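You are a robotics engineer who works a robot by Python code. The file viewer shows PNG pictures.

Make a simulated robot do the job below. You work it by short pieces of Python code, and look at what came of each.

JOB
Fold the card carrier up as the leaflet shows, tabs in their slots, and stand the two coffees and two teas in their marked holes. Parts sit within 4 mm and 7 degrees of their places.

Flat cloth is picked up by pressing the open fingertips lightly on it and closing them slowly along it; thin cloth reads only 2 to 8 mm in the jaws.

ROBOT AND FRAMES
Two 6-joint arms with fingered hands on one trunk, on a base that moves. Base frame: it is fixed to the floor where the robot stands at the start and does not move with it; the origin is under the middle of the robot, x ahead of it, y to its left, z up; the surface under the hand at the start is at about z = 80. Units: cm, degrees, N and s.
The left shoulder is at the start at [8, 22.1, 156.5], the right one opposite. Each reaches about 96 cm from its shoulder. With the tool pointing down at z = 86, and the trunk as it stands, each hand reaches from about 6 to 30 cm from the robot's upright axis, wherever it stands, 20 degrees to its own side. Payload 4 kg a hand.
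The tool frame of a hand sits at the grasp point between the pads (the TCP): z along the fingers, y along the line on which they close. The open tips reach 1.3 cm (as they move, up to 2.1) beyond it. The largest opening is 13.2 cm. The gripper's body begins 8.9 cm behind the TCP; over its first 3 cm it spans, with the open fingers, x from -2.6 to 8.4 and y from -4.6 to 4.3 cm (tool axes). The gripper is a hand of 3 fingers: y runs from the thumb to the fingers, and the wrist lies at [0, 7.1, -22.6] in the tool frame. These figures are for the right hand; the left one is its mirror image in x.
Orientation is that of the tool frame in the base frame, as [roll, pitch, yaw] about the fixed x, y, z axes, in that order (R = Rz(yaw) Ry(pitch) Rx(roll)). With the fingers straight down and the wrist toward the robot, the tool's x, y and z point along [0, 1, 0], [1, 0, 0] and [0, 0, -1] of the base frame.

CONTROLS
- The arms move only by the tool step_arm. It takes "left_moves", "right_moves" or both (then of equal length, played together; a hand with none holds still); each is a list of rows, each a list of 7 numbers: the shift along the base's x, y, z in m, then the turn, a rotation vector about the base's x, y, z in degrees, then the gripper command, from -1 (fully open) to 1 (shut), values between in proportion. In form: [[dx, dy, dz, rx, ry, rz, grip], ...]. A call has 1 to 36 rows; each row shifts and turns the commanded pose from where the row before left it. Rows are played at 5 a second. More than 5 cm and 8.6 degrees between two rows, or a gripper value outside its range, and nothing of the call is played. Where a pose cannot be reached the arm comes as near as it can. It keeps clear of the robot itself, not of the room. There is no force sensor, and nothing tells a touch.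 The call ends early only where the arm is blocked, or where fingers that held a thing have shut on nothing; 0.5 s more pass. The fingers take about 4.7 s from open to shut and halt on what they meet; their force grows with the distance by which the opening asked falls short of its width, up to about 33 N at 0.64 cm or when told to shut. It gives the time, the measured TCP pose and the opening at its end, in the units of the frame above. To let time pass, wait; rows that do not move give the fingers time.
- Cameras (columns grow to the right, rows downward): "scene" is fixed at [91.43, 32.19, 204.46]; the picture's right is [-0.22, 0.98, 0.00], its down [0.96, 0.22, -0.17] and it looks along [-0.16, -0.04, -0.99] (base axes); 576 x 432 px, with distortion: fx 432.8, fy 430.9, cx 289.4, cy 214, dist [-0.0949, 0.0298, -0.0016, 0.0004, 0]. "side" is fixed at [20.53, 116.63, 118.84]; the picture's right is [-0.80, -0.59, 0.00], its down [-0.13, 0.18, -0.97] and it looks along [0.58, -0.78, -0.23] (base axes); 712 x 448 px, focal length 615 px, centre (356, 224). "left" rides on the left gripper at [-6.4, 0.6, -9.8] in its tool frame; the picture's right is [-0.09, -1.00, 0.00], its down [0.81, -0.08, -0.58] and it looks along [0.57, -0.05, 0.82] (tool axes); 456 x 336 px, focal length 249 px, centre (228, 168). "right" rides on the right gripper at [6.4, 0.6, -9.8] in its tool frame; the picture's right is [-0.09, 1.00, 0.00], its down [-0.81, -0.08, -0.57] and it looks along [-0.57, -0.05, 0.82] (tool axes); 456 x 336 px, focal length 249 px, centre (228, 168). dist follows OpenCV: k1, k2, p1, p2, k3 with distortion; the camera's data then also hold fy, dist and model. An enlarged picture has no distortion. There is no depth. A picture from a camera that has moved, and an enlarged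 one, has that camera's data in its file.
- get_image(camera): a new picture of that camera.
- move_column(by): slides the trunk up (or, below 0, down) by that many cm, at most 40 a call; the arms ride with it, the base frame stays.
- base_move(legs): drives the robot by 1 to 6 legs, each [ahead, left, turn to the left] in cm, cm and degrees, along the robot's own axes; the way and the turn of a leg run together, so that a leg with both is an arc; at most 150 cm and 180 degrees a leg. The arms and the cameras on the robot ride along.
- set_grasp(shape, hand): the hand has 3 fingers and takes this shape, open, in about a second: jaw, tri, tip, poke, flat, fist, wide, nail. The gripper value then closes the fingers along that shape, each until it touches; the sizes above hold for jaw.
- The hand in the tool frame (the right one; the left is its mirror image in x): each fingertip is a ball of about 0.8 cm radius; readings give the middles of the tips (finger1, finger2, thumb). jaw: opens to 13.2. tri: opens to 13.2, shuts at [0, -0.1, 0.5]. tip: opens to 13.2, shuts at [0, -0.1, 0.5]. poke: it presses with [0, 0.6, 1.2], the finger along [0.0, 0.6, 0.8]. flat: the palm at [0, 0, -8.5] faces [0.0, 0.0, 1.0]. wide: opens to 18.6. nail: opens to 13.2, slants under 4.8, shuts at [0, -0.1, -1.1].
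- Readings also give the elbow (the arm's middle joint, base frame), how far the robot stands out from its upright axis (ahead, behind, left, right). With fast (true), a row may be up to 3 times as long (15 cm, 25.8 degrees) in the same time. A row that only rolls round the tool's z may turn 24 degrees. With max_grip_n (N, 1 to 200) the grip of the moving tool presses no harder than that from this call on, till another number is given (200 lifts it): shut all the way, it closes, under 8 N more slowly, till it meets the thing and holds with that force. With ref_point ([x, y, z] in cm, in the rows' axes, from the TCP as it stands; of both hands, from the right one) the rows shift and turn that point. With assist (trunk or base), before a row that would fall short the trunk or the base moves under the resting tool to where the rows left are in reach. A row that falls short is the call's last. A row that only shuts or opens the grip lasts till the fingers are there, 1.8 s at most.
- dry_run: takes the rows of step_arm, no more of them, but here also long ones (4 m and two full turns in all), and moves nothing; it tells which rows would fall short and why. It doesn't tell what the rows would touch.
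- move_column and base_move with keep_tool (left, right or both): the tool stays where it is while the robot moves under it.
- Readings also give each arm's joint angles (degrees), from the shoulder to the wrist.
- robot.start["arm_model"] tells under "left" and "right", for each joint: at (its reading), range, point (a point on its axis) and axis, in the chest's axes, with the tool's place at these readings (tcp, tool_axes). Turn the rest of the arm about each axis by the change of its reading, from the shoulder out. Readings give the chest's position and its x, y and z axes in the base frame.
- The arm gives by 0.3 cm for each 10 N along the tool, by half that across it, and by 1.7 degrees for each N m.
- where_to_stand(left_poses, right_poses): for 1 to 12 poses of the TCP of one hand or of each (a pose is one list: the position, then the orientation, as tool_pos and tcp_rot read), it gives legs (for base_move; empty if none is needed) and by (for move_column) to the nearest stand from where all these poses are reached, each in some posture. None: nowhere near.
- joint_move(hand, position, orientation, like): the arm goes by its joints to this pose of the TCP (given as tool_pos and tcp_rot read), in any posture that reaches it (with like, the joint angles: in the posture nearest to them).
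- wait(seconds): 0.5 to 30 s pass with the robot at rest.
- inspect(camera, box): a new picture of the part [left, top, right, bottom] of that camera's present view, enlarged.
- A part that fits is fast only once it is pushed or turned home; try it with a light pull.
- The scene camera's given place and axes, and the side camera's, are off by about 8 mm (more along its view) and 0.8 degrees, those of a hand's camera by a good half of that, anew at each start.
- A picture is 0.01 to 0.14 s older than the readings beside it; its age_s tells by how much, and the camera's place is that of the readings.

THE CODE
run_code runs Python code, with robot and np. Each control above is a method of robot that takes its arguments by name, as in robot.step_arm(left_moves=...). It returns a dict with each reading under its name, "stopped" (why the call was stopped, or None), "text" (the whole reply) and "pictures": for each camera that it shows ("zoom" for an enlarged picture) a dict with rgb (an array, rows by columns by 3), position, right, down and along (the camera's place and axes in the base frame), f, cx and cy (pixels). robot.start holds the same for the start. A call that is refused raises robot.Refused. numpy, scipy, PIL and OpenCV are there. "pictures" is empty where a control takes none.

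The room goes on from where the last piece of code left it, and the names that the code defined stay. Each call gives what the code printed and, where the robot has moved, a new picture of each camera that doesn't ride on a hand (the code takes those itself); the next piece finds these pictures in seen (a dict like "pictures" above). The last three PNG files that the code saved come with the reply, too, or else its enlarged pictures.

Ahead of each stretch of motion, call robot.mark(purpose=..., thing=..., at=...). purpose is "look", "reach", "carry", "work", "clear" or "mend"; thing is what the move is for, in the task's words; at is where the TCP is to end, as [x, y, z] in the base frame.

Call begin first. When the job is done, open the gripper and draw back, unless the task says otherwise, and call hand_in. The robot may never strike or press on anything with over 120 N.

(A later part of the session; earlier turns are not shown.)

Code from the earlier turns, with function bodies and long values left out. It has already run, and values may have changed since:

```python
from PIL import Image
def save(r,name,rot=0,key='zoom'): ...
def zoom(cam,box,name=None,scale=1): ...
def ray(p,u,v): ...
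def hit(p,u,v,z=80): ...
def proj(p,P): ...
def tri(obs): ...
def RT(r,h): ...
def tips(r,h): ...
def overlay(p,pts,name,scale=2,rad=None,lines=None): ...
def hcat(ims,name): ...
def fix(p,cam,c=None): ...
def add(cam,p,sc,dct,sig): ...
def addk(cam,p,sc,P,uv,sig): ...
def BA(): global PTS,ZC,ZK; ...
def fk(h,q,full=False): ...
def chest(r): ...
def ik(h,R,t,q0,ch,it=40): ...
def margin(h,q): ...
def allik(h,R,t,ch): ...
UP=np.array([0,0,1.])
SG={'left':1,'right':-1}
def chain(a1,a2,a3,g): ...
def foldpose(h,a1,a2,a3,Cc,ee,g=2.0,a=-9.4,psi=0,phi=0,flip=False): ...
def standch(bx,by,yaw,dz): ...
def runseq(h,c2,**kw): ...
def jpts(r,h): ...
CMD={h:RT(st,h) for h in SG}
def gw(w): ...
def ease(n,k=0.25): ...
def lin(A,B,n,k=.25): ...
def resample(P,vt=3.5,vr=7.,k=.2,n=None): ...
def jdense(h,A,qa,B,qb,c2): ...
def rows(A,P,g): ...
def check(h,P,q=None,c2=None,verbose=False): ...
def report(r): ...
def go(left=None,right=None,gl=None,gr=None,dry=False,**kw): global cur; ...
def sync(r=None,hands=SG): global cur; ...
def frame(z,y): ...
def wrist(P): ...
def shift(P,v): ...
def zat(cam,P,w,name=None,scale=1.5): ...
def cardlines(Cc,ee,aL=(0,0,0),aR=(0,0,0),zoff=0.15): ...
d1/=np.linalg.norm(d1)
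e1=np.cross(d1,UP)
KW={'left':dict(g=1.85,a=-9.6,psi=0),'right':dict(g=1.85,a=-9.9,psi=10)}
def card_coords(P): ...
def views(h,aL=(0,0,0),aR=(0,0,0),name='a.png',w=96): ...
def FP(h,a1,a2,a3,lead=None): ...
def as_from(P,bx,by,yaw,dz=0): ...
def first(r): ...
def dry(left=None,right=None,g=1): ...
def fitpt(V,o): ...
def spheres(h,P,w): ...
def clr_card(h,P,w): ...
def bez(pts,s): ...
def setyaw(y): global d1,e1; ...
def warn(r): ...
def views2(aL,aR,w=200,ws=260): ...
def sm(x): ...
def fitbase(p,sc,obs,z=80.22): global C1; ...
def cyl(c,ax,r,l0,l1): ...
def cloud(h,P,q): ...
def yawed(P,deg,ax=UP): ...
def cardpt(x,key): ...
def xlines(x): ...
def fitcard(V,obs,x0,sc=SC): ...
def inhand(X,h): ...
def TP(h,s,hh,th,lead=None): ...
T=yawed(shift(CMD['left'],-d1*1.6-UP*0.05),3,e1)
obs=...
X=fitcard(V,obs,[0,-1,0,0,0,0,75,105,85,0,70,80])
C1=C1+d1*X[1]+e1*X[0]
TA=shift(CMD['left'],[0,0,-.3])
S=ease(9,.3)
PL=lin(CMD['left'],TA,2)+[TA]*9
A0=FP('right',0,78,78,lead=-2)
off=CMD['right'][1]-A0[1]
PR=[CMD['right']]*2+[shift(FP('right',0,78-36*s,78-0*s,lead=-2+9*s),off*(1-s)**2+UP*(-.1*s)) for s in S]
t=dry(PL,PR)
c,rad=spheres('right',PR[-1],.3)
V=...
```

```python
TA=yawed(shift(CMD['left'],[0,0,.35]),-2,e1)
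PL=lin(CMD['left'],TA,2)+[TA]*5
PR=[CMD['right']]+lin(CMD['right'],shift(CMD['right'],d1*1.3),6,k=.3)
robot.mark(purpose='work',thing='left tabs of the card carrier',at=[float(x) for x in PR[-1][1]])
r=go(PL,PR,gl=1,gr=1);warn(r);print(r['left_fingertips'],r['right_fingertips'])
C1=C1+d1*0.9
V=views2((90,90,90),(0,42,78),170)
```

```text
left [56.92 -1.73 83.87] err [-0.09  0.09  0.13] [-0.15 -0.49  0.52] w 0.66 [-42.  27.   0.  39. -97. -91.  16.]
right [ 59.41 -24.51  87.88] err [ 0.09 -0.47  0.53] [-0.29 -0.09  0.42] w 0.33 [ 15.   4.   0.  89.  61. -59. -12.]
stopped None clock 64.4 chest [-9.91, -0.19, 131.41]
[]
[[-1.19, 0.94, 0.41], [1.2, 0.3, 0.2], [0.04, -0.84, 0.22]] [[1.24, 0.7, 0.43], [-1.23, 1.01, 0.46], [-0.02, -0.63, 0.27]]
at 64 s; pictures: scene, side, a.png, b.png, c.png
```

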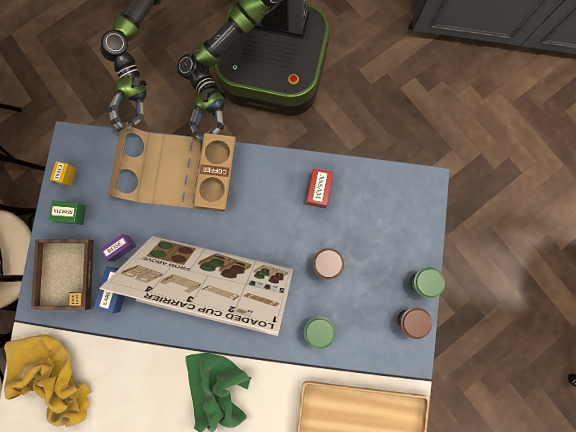

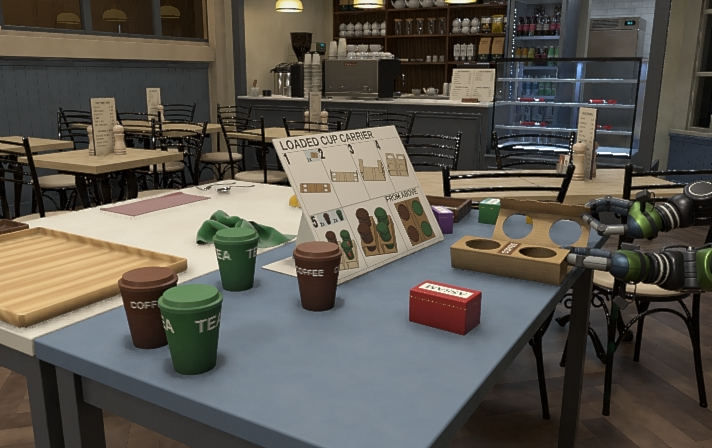

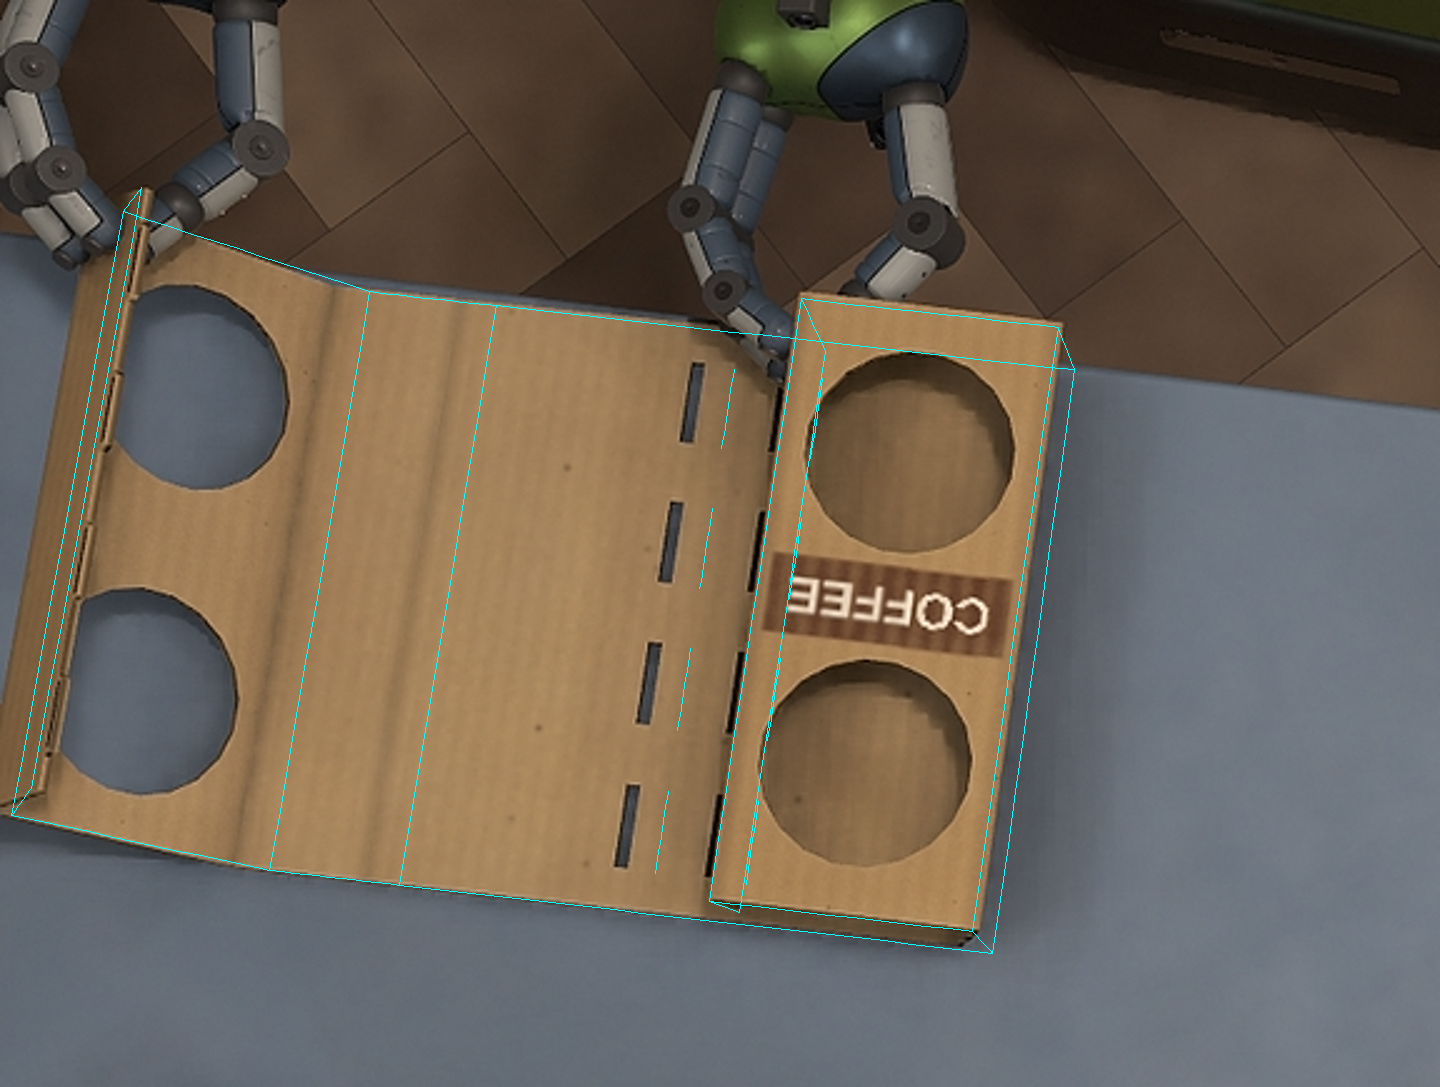

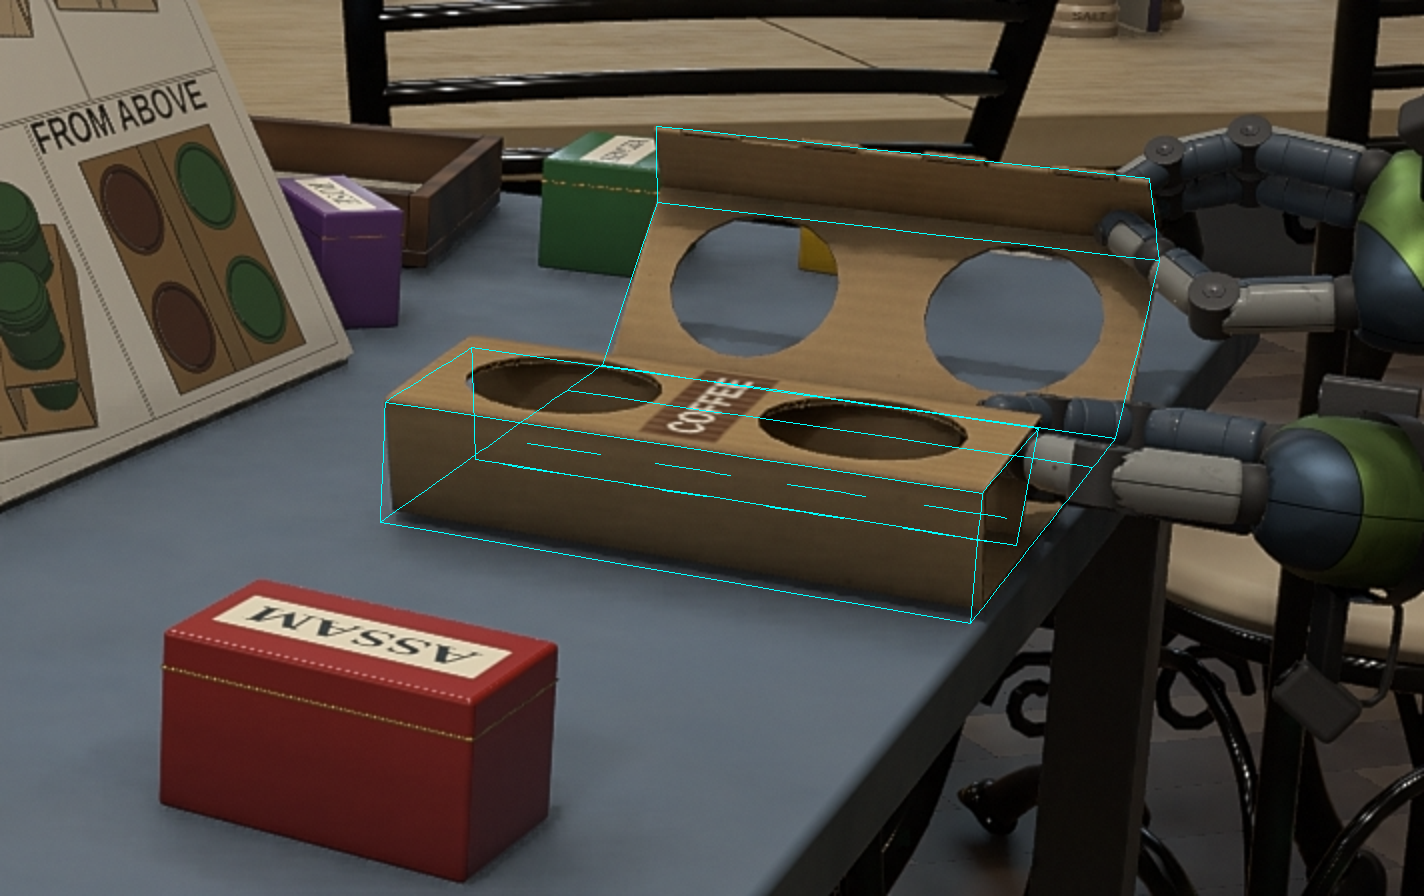

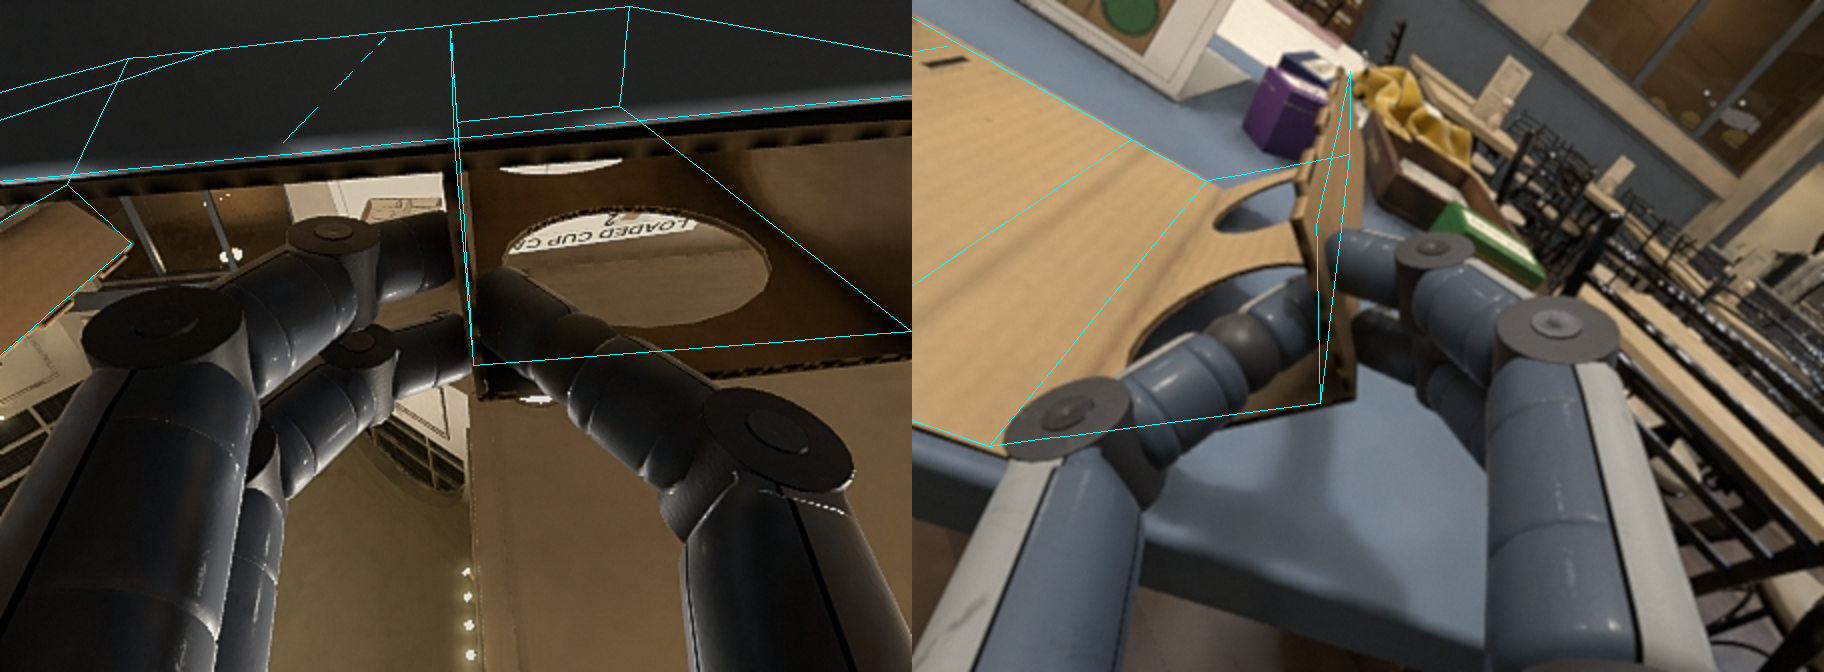

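```python
C1=C1-d1*1.15
TA=shift(CMD['left'],-d1*1.2)
PL=lin(CMD['left'],TA,6,k=.3)
PR=lin(CMD['right'],shift(CMD['right'],-d1*0.6),2);PR+=[PR[-1]]*4
t=dry(PL,PR);print(t)
robot.mark(purpose='work',thing='left tabs of the card carrier',at=[float(x) for x in TA[1]])
r=go(PL,PR,gl=1,gr=1);warn(r);print(r['left_fingertips'],r['right_fingertips'])
V=views2((90,90,90),(0,43,80),170)
```

```text
['every row is in reach']
left [57.09 -2.77 83.67] err [-0.05  0.24 -0.07] [-0.07 -0.26  0.65] w 0.66 [-43.  30.   0.  34. -97. -92.  18.]
right [ 59.42 -24.81  87.68] err [ 0.04 -0.17  0.33] [-0.23  0.28  0.4 ] w 0.31 [ 15.   4.   0.  88.  62. -60. -13.]
stopped None clock 65.9 chest [-9.81, 0.03, 131.31]
[]
[[-1.19, 0.94, 0.41], [1.17, 0.38, 0.25], [0.04, -0.84, 0.22]] [[1.24, 0.7, 0.43], [-1.19, 0.9, 0.36], [-0.02, -0.63, 0.27]]
at 66 s; pictures: scene, side, a.png, b.png, c.png
```

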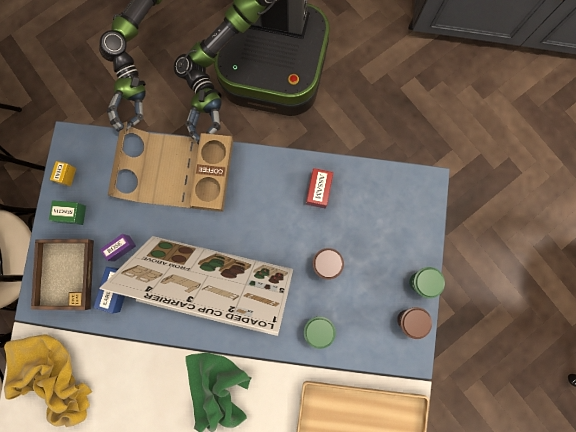

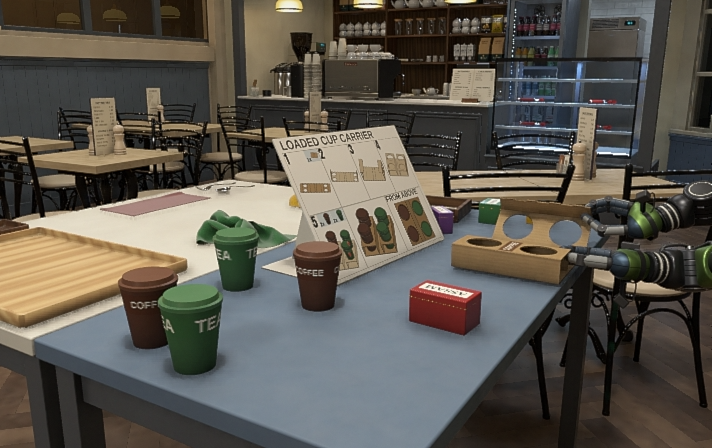

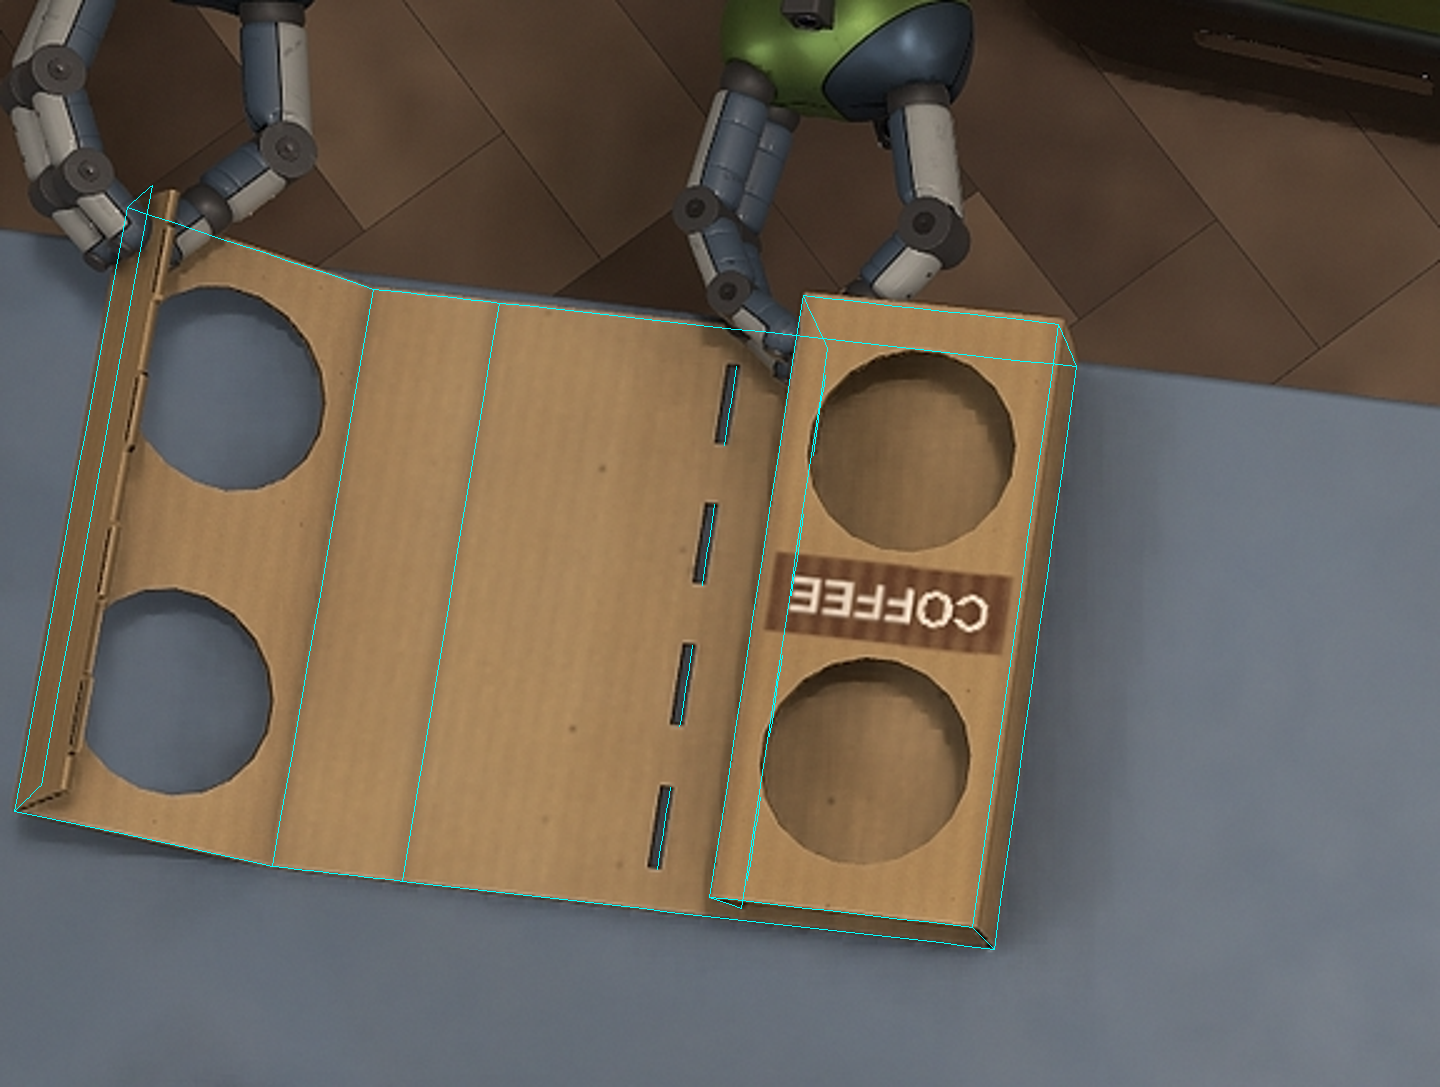

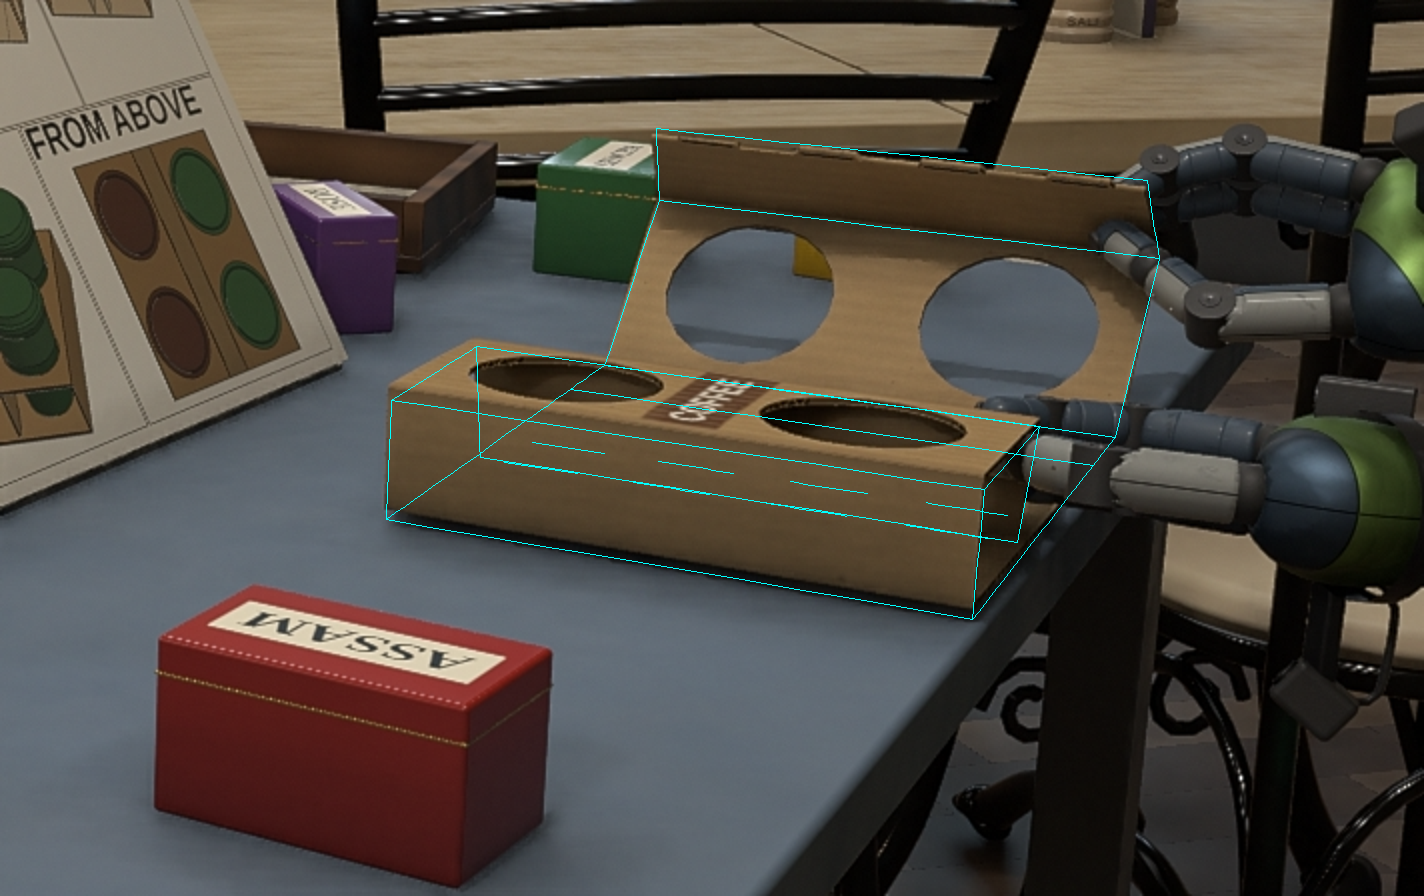

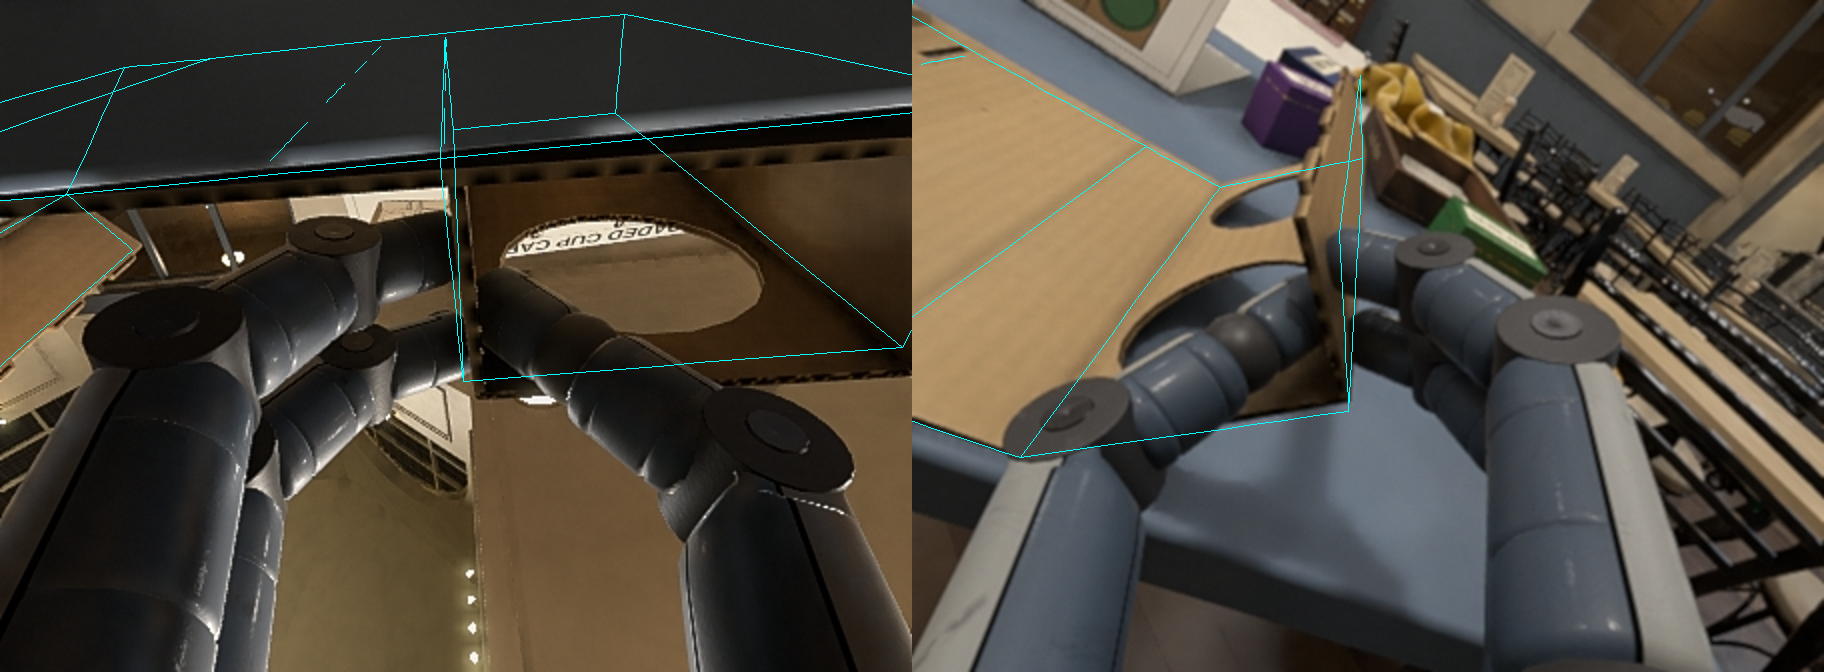

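```python
obs={'scene':{'L2n':(1060,319),'L2f':(975,926),'L3n':(808,293),'L3f':(715,898),'sR0':(727,404),'sR1':(704,543),'sR2':(682,684),'sR3':(659,827),'R2f':(270,864),'R3f':(18,810),'R4f':(66,792),'R4n':(175,191)},
'side':{'L1n':(972,606),'L1f':(386,506),'L2n':(983,478),'L2f':(390,386),'L3n':(1037,420),'L3f':(474,340)},
'left':{'L3n':(482,394),'L4n':(457,180)},'right':{'R4n':(390,218),'R3n':(430,398)}}
X=fitcard(V,obs,[0,0,0,0,0,0,90,90,90,0,43,80])
for k in ('L3','L4'): print(k,card_coords(cardpt(X,k+'n')),card_coords(cardpt(X,k+'f')))
def bright(p,name,sc,gam=.55):
    im=Image.fromarray((255*(p['rgb']/255.)**gam).astype('uint8'));im=im.resize((int(im.width*sc),int(im.height*sc)),Image.BICUBIC)
    if name: im.save(name)
    return im
za=zat('scene',C1+d1*3,96);zb=zat('side',C1-e1*10+d1*3+UP*2,90);bright(za,'a.png',2.3,.8);bright(zb,'b.png',1.8)
bright(zoom('left',[170,60,290,150]),'c.png',2,.45);
```

```text
pos [ 0.03 -0.05  0.39] rot [ 0.75 -0.04 -0.04] L [85.71 94.69 88.92] R [-2.58 49.18 85.41] rms 0.044 0.14
L3 [[-10.72   1.8    4.99]] [[10.78  1.79  5.01]]
L4 [[-10.32   1.81   0.49]] [[10.4   1.8   0.51]]
at 66 s; pictures: a.png, b.png, c.png
```

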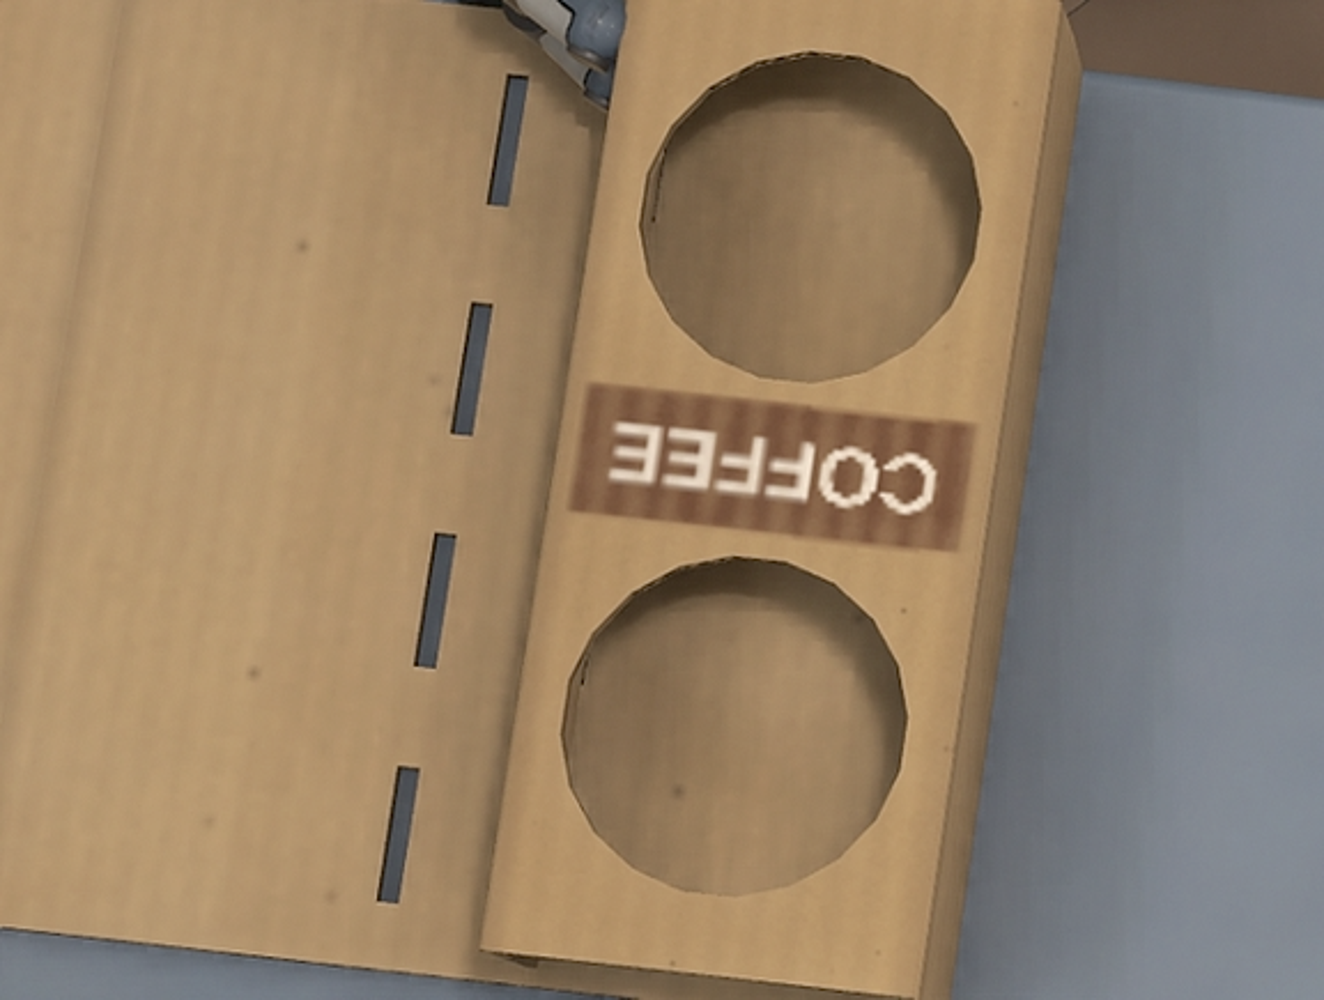

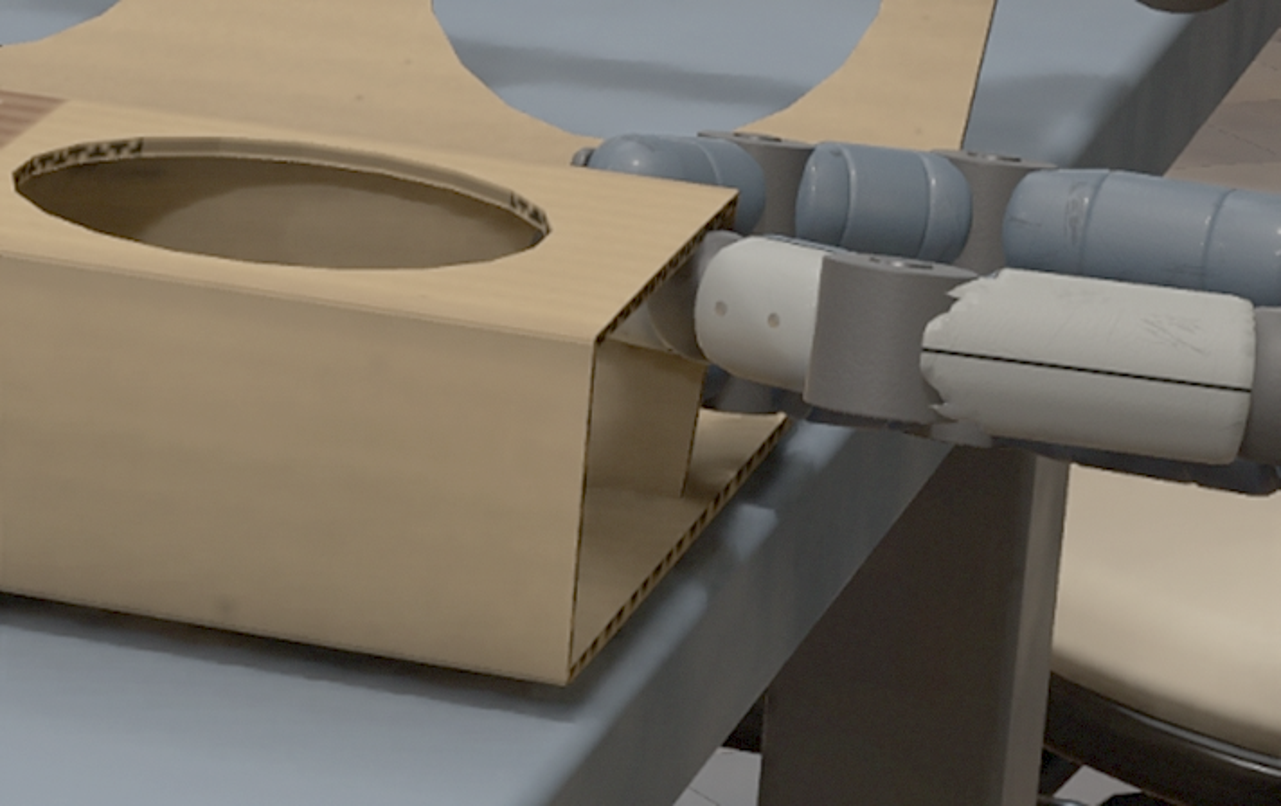

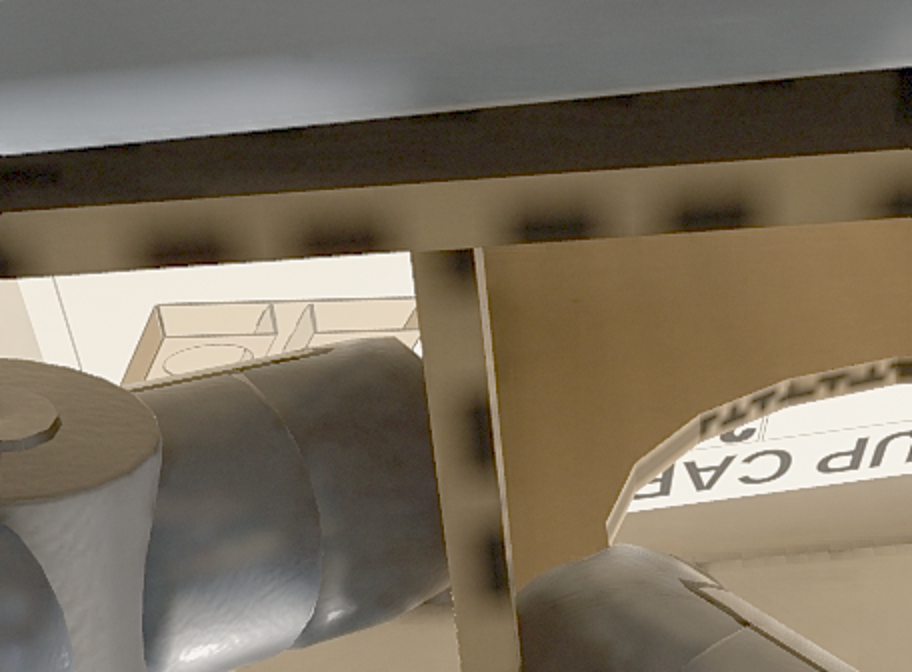

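```python
TA=shift(CMD['left'],-UP*0.75)
PL=lin(CMD['left'],TA,4,k=.3)
PR=lin(CMD['right'],shift(CMD['right'],-d1*0.3),4)
robot.mark(purpose='work',thing='left tabs of the card carrier',at=[float(x) for x in TA[1]])
r=go(PL,PR,gl=1,gr=1);warn(r);print(r['left_fingertips'],r['right_fingertips'])
za=zat('scene',C1+d1*3,96);zb=zat('side',C1+d1*6+UP*2,150);bright(za,'a.png',2.3,.8);bright(zb,'b.png',1.8)
bright(zoom('left',[120,40,380,230]),'c.png',2,.5);
```

```text
left [57.2  -2.9  83.42] err [0.06 0.11 0.43] [-0.15 -0.51  0.62] w 0.66 [-43.  32.   0.  30. -97. -93.  20.]
right [ 59.5  -24.97  87.75] err [ 0.08 -0.04  0.4 ] [-0.22  0.16  0.44] w 0.3 [ 16.   5.   0.  88.  62. -60. -13.]
stopped None clock 67.2 chest [-9.92, -0.09, 131.5]
[]
[[-1.2, 0.82, 0.35], [1.23, 0.31, 0.22], [0.06, -0.92, 0.14]] [[1.24, 0.7, 0.43], [-1.19, 0.9, 0.36], [0.07, -0.64, 0.26]]
at 67 s; pictures: scene, side, a.png, b.png, c.png
```

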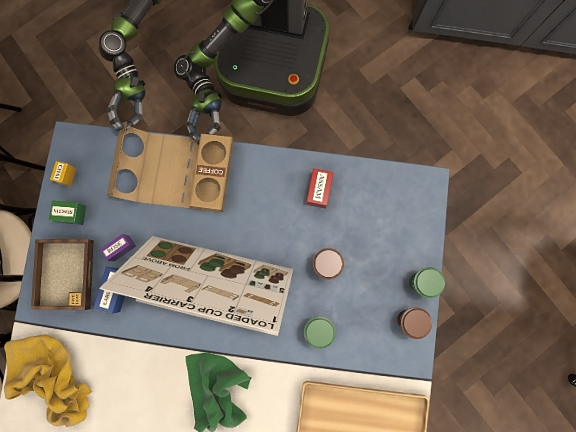

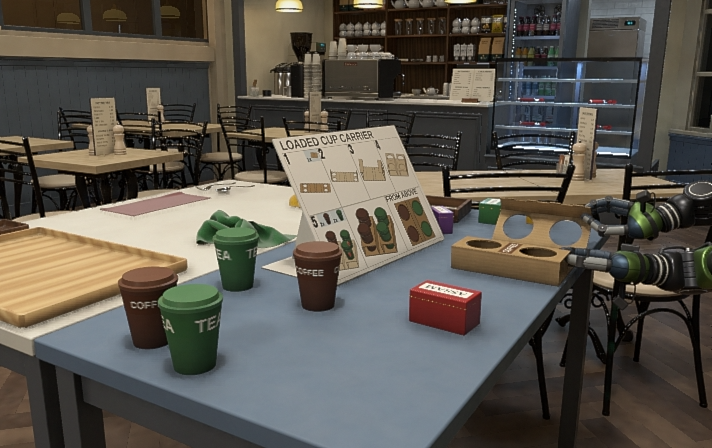

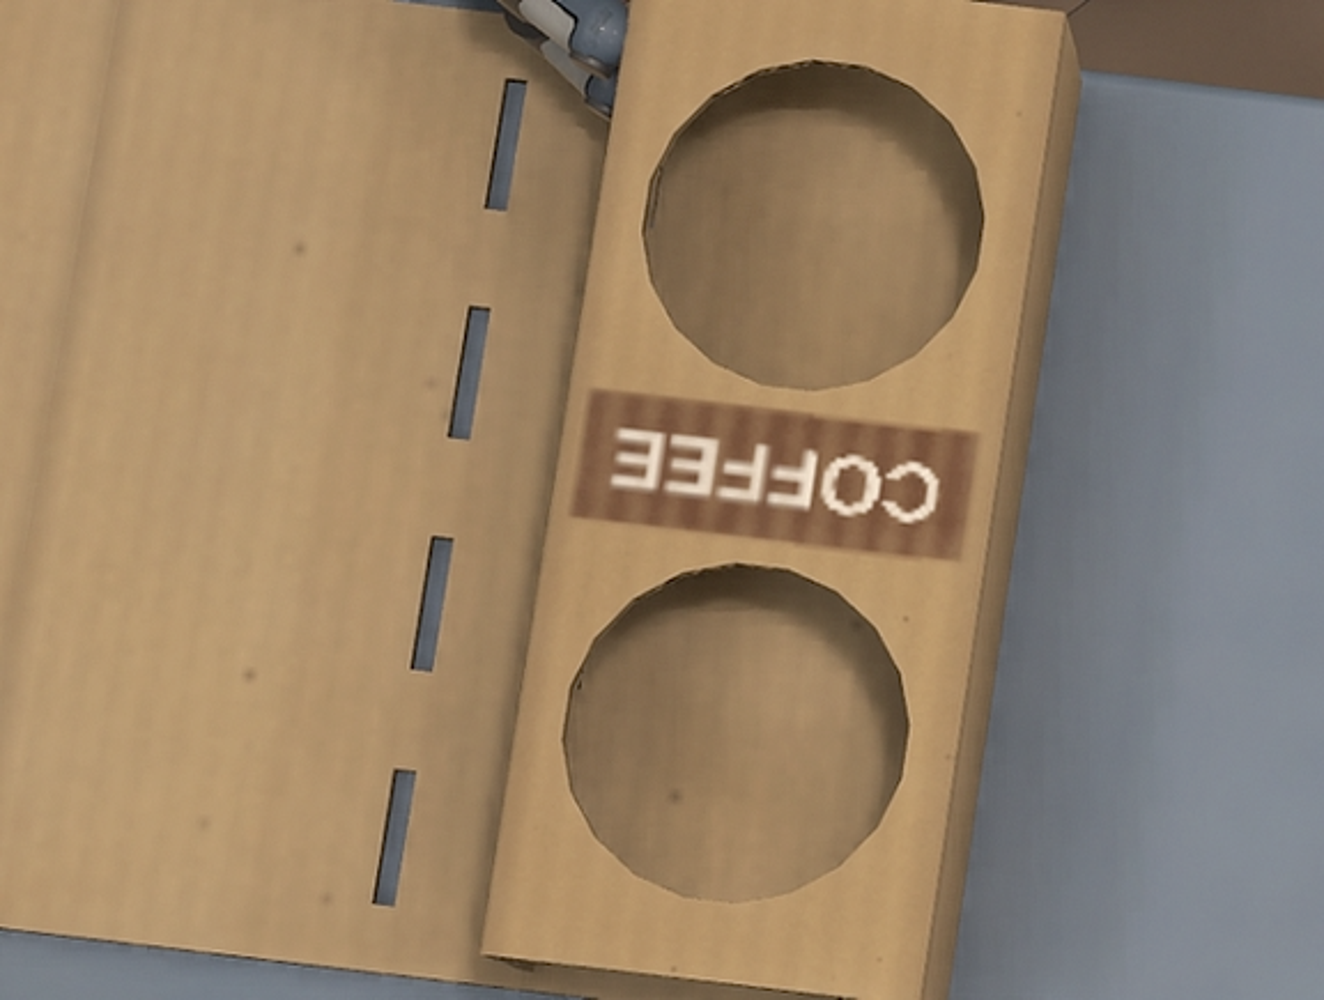

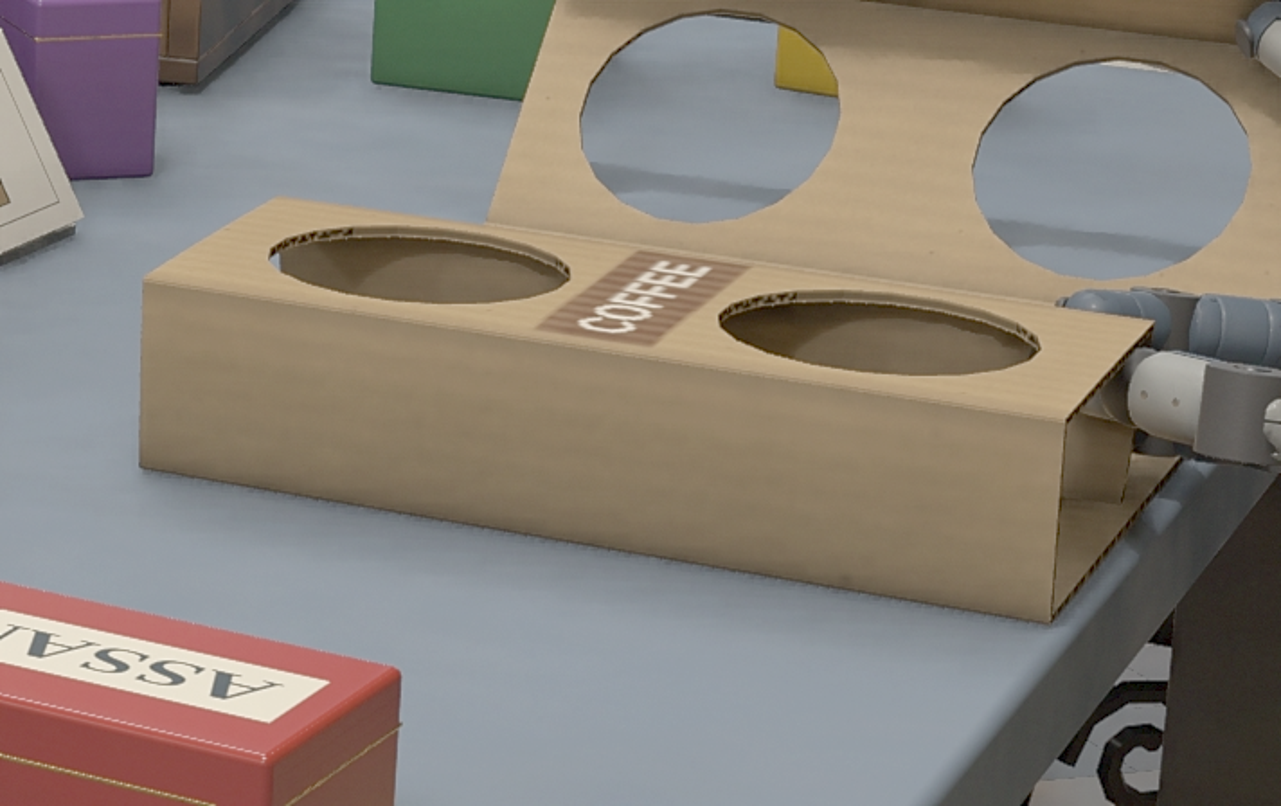

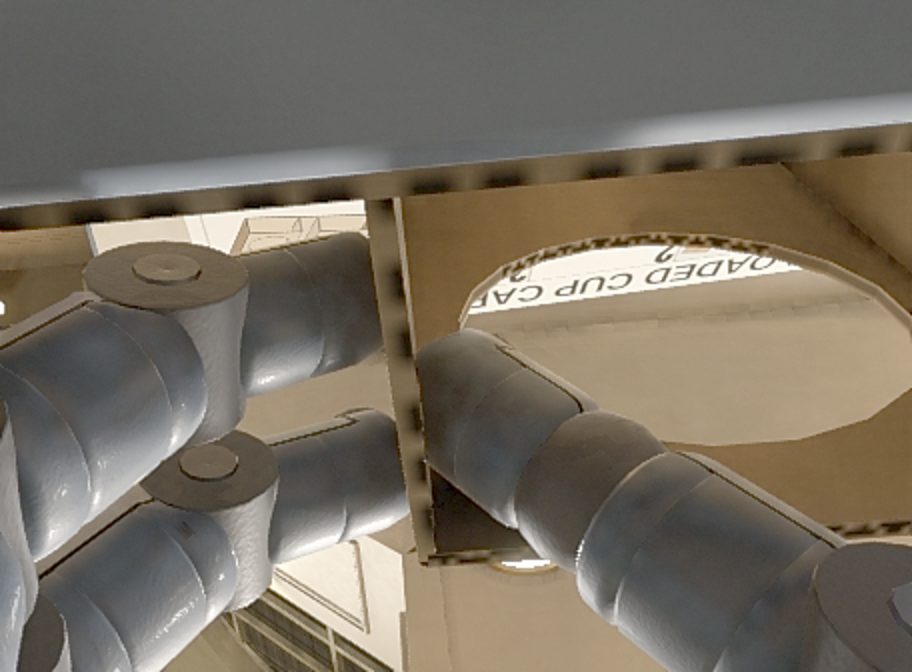

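```python
TA=shift(CMD['left'],UP*0.25)
robot.mark(purpose='clear',thing='left tabs of the card carrier',at=[float(x) for x in TA[1]])
r=go([TA,TA],gl=[1,gw(1.7)]);warn(r);print(r['left_fingertips'],r['right_fingertips'])
za=zat('scene',C1+d1*3,96);zb=zat('side',C1+d1*6+UP*2,150);bright(za,'a.png',2.3,.8);bright(zb,'b.png',1.8)
bright(zoom('left',[120,40,380,230]),'c.png',2,.5);
```

```text
left [57.33 -3.1  83.14] err [ 0.19 -0.09 -0.1 ] [0.29 0.07 0.47] w 1.73 [-43.  31.   0.  31. -97. -92.  19.]
right [ 59.54 -24.99  87.48] err [ 0.12 -0.06  0.13] [-0.03  0.3   0.5 ] w 0.28 [ 16.   4.   0.  88.  62. -60. -13.]
stopped None clock 68.7 chest [-9.59, -0.04, 131.42]
[]
[[-1.2, 1.4, 0.48], [1.18, 0.73, 0.24], [-0.03, -1.5, 0.17]] [[1.24, 0.7, 0.43], [-1.16, 0.89, 0.47], [0.07, -0.64, 0.26]]
at 69 s; pictures: scene, side, a.png, b.png, c.png
```

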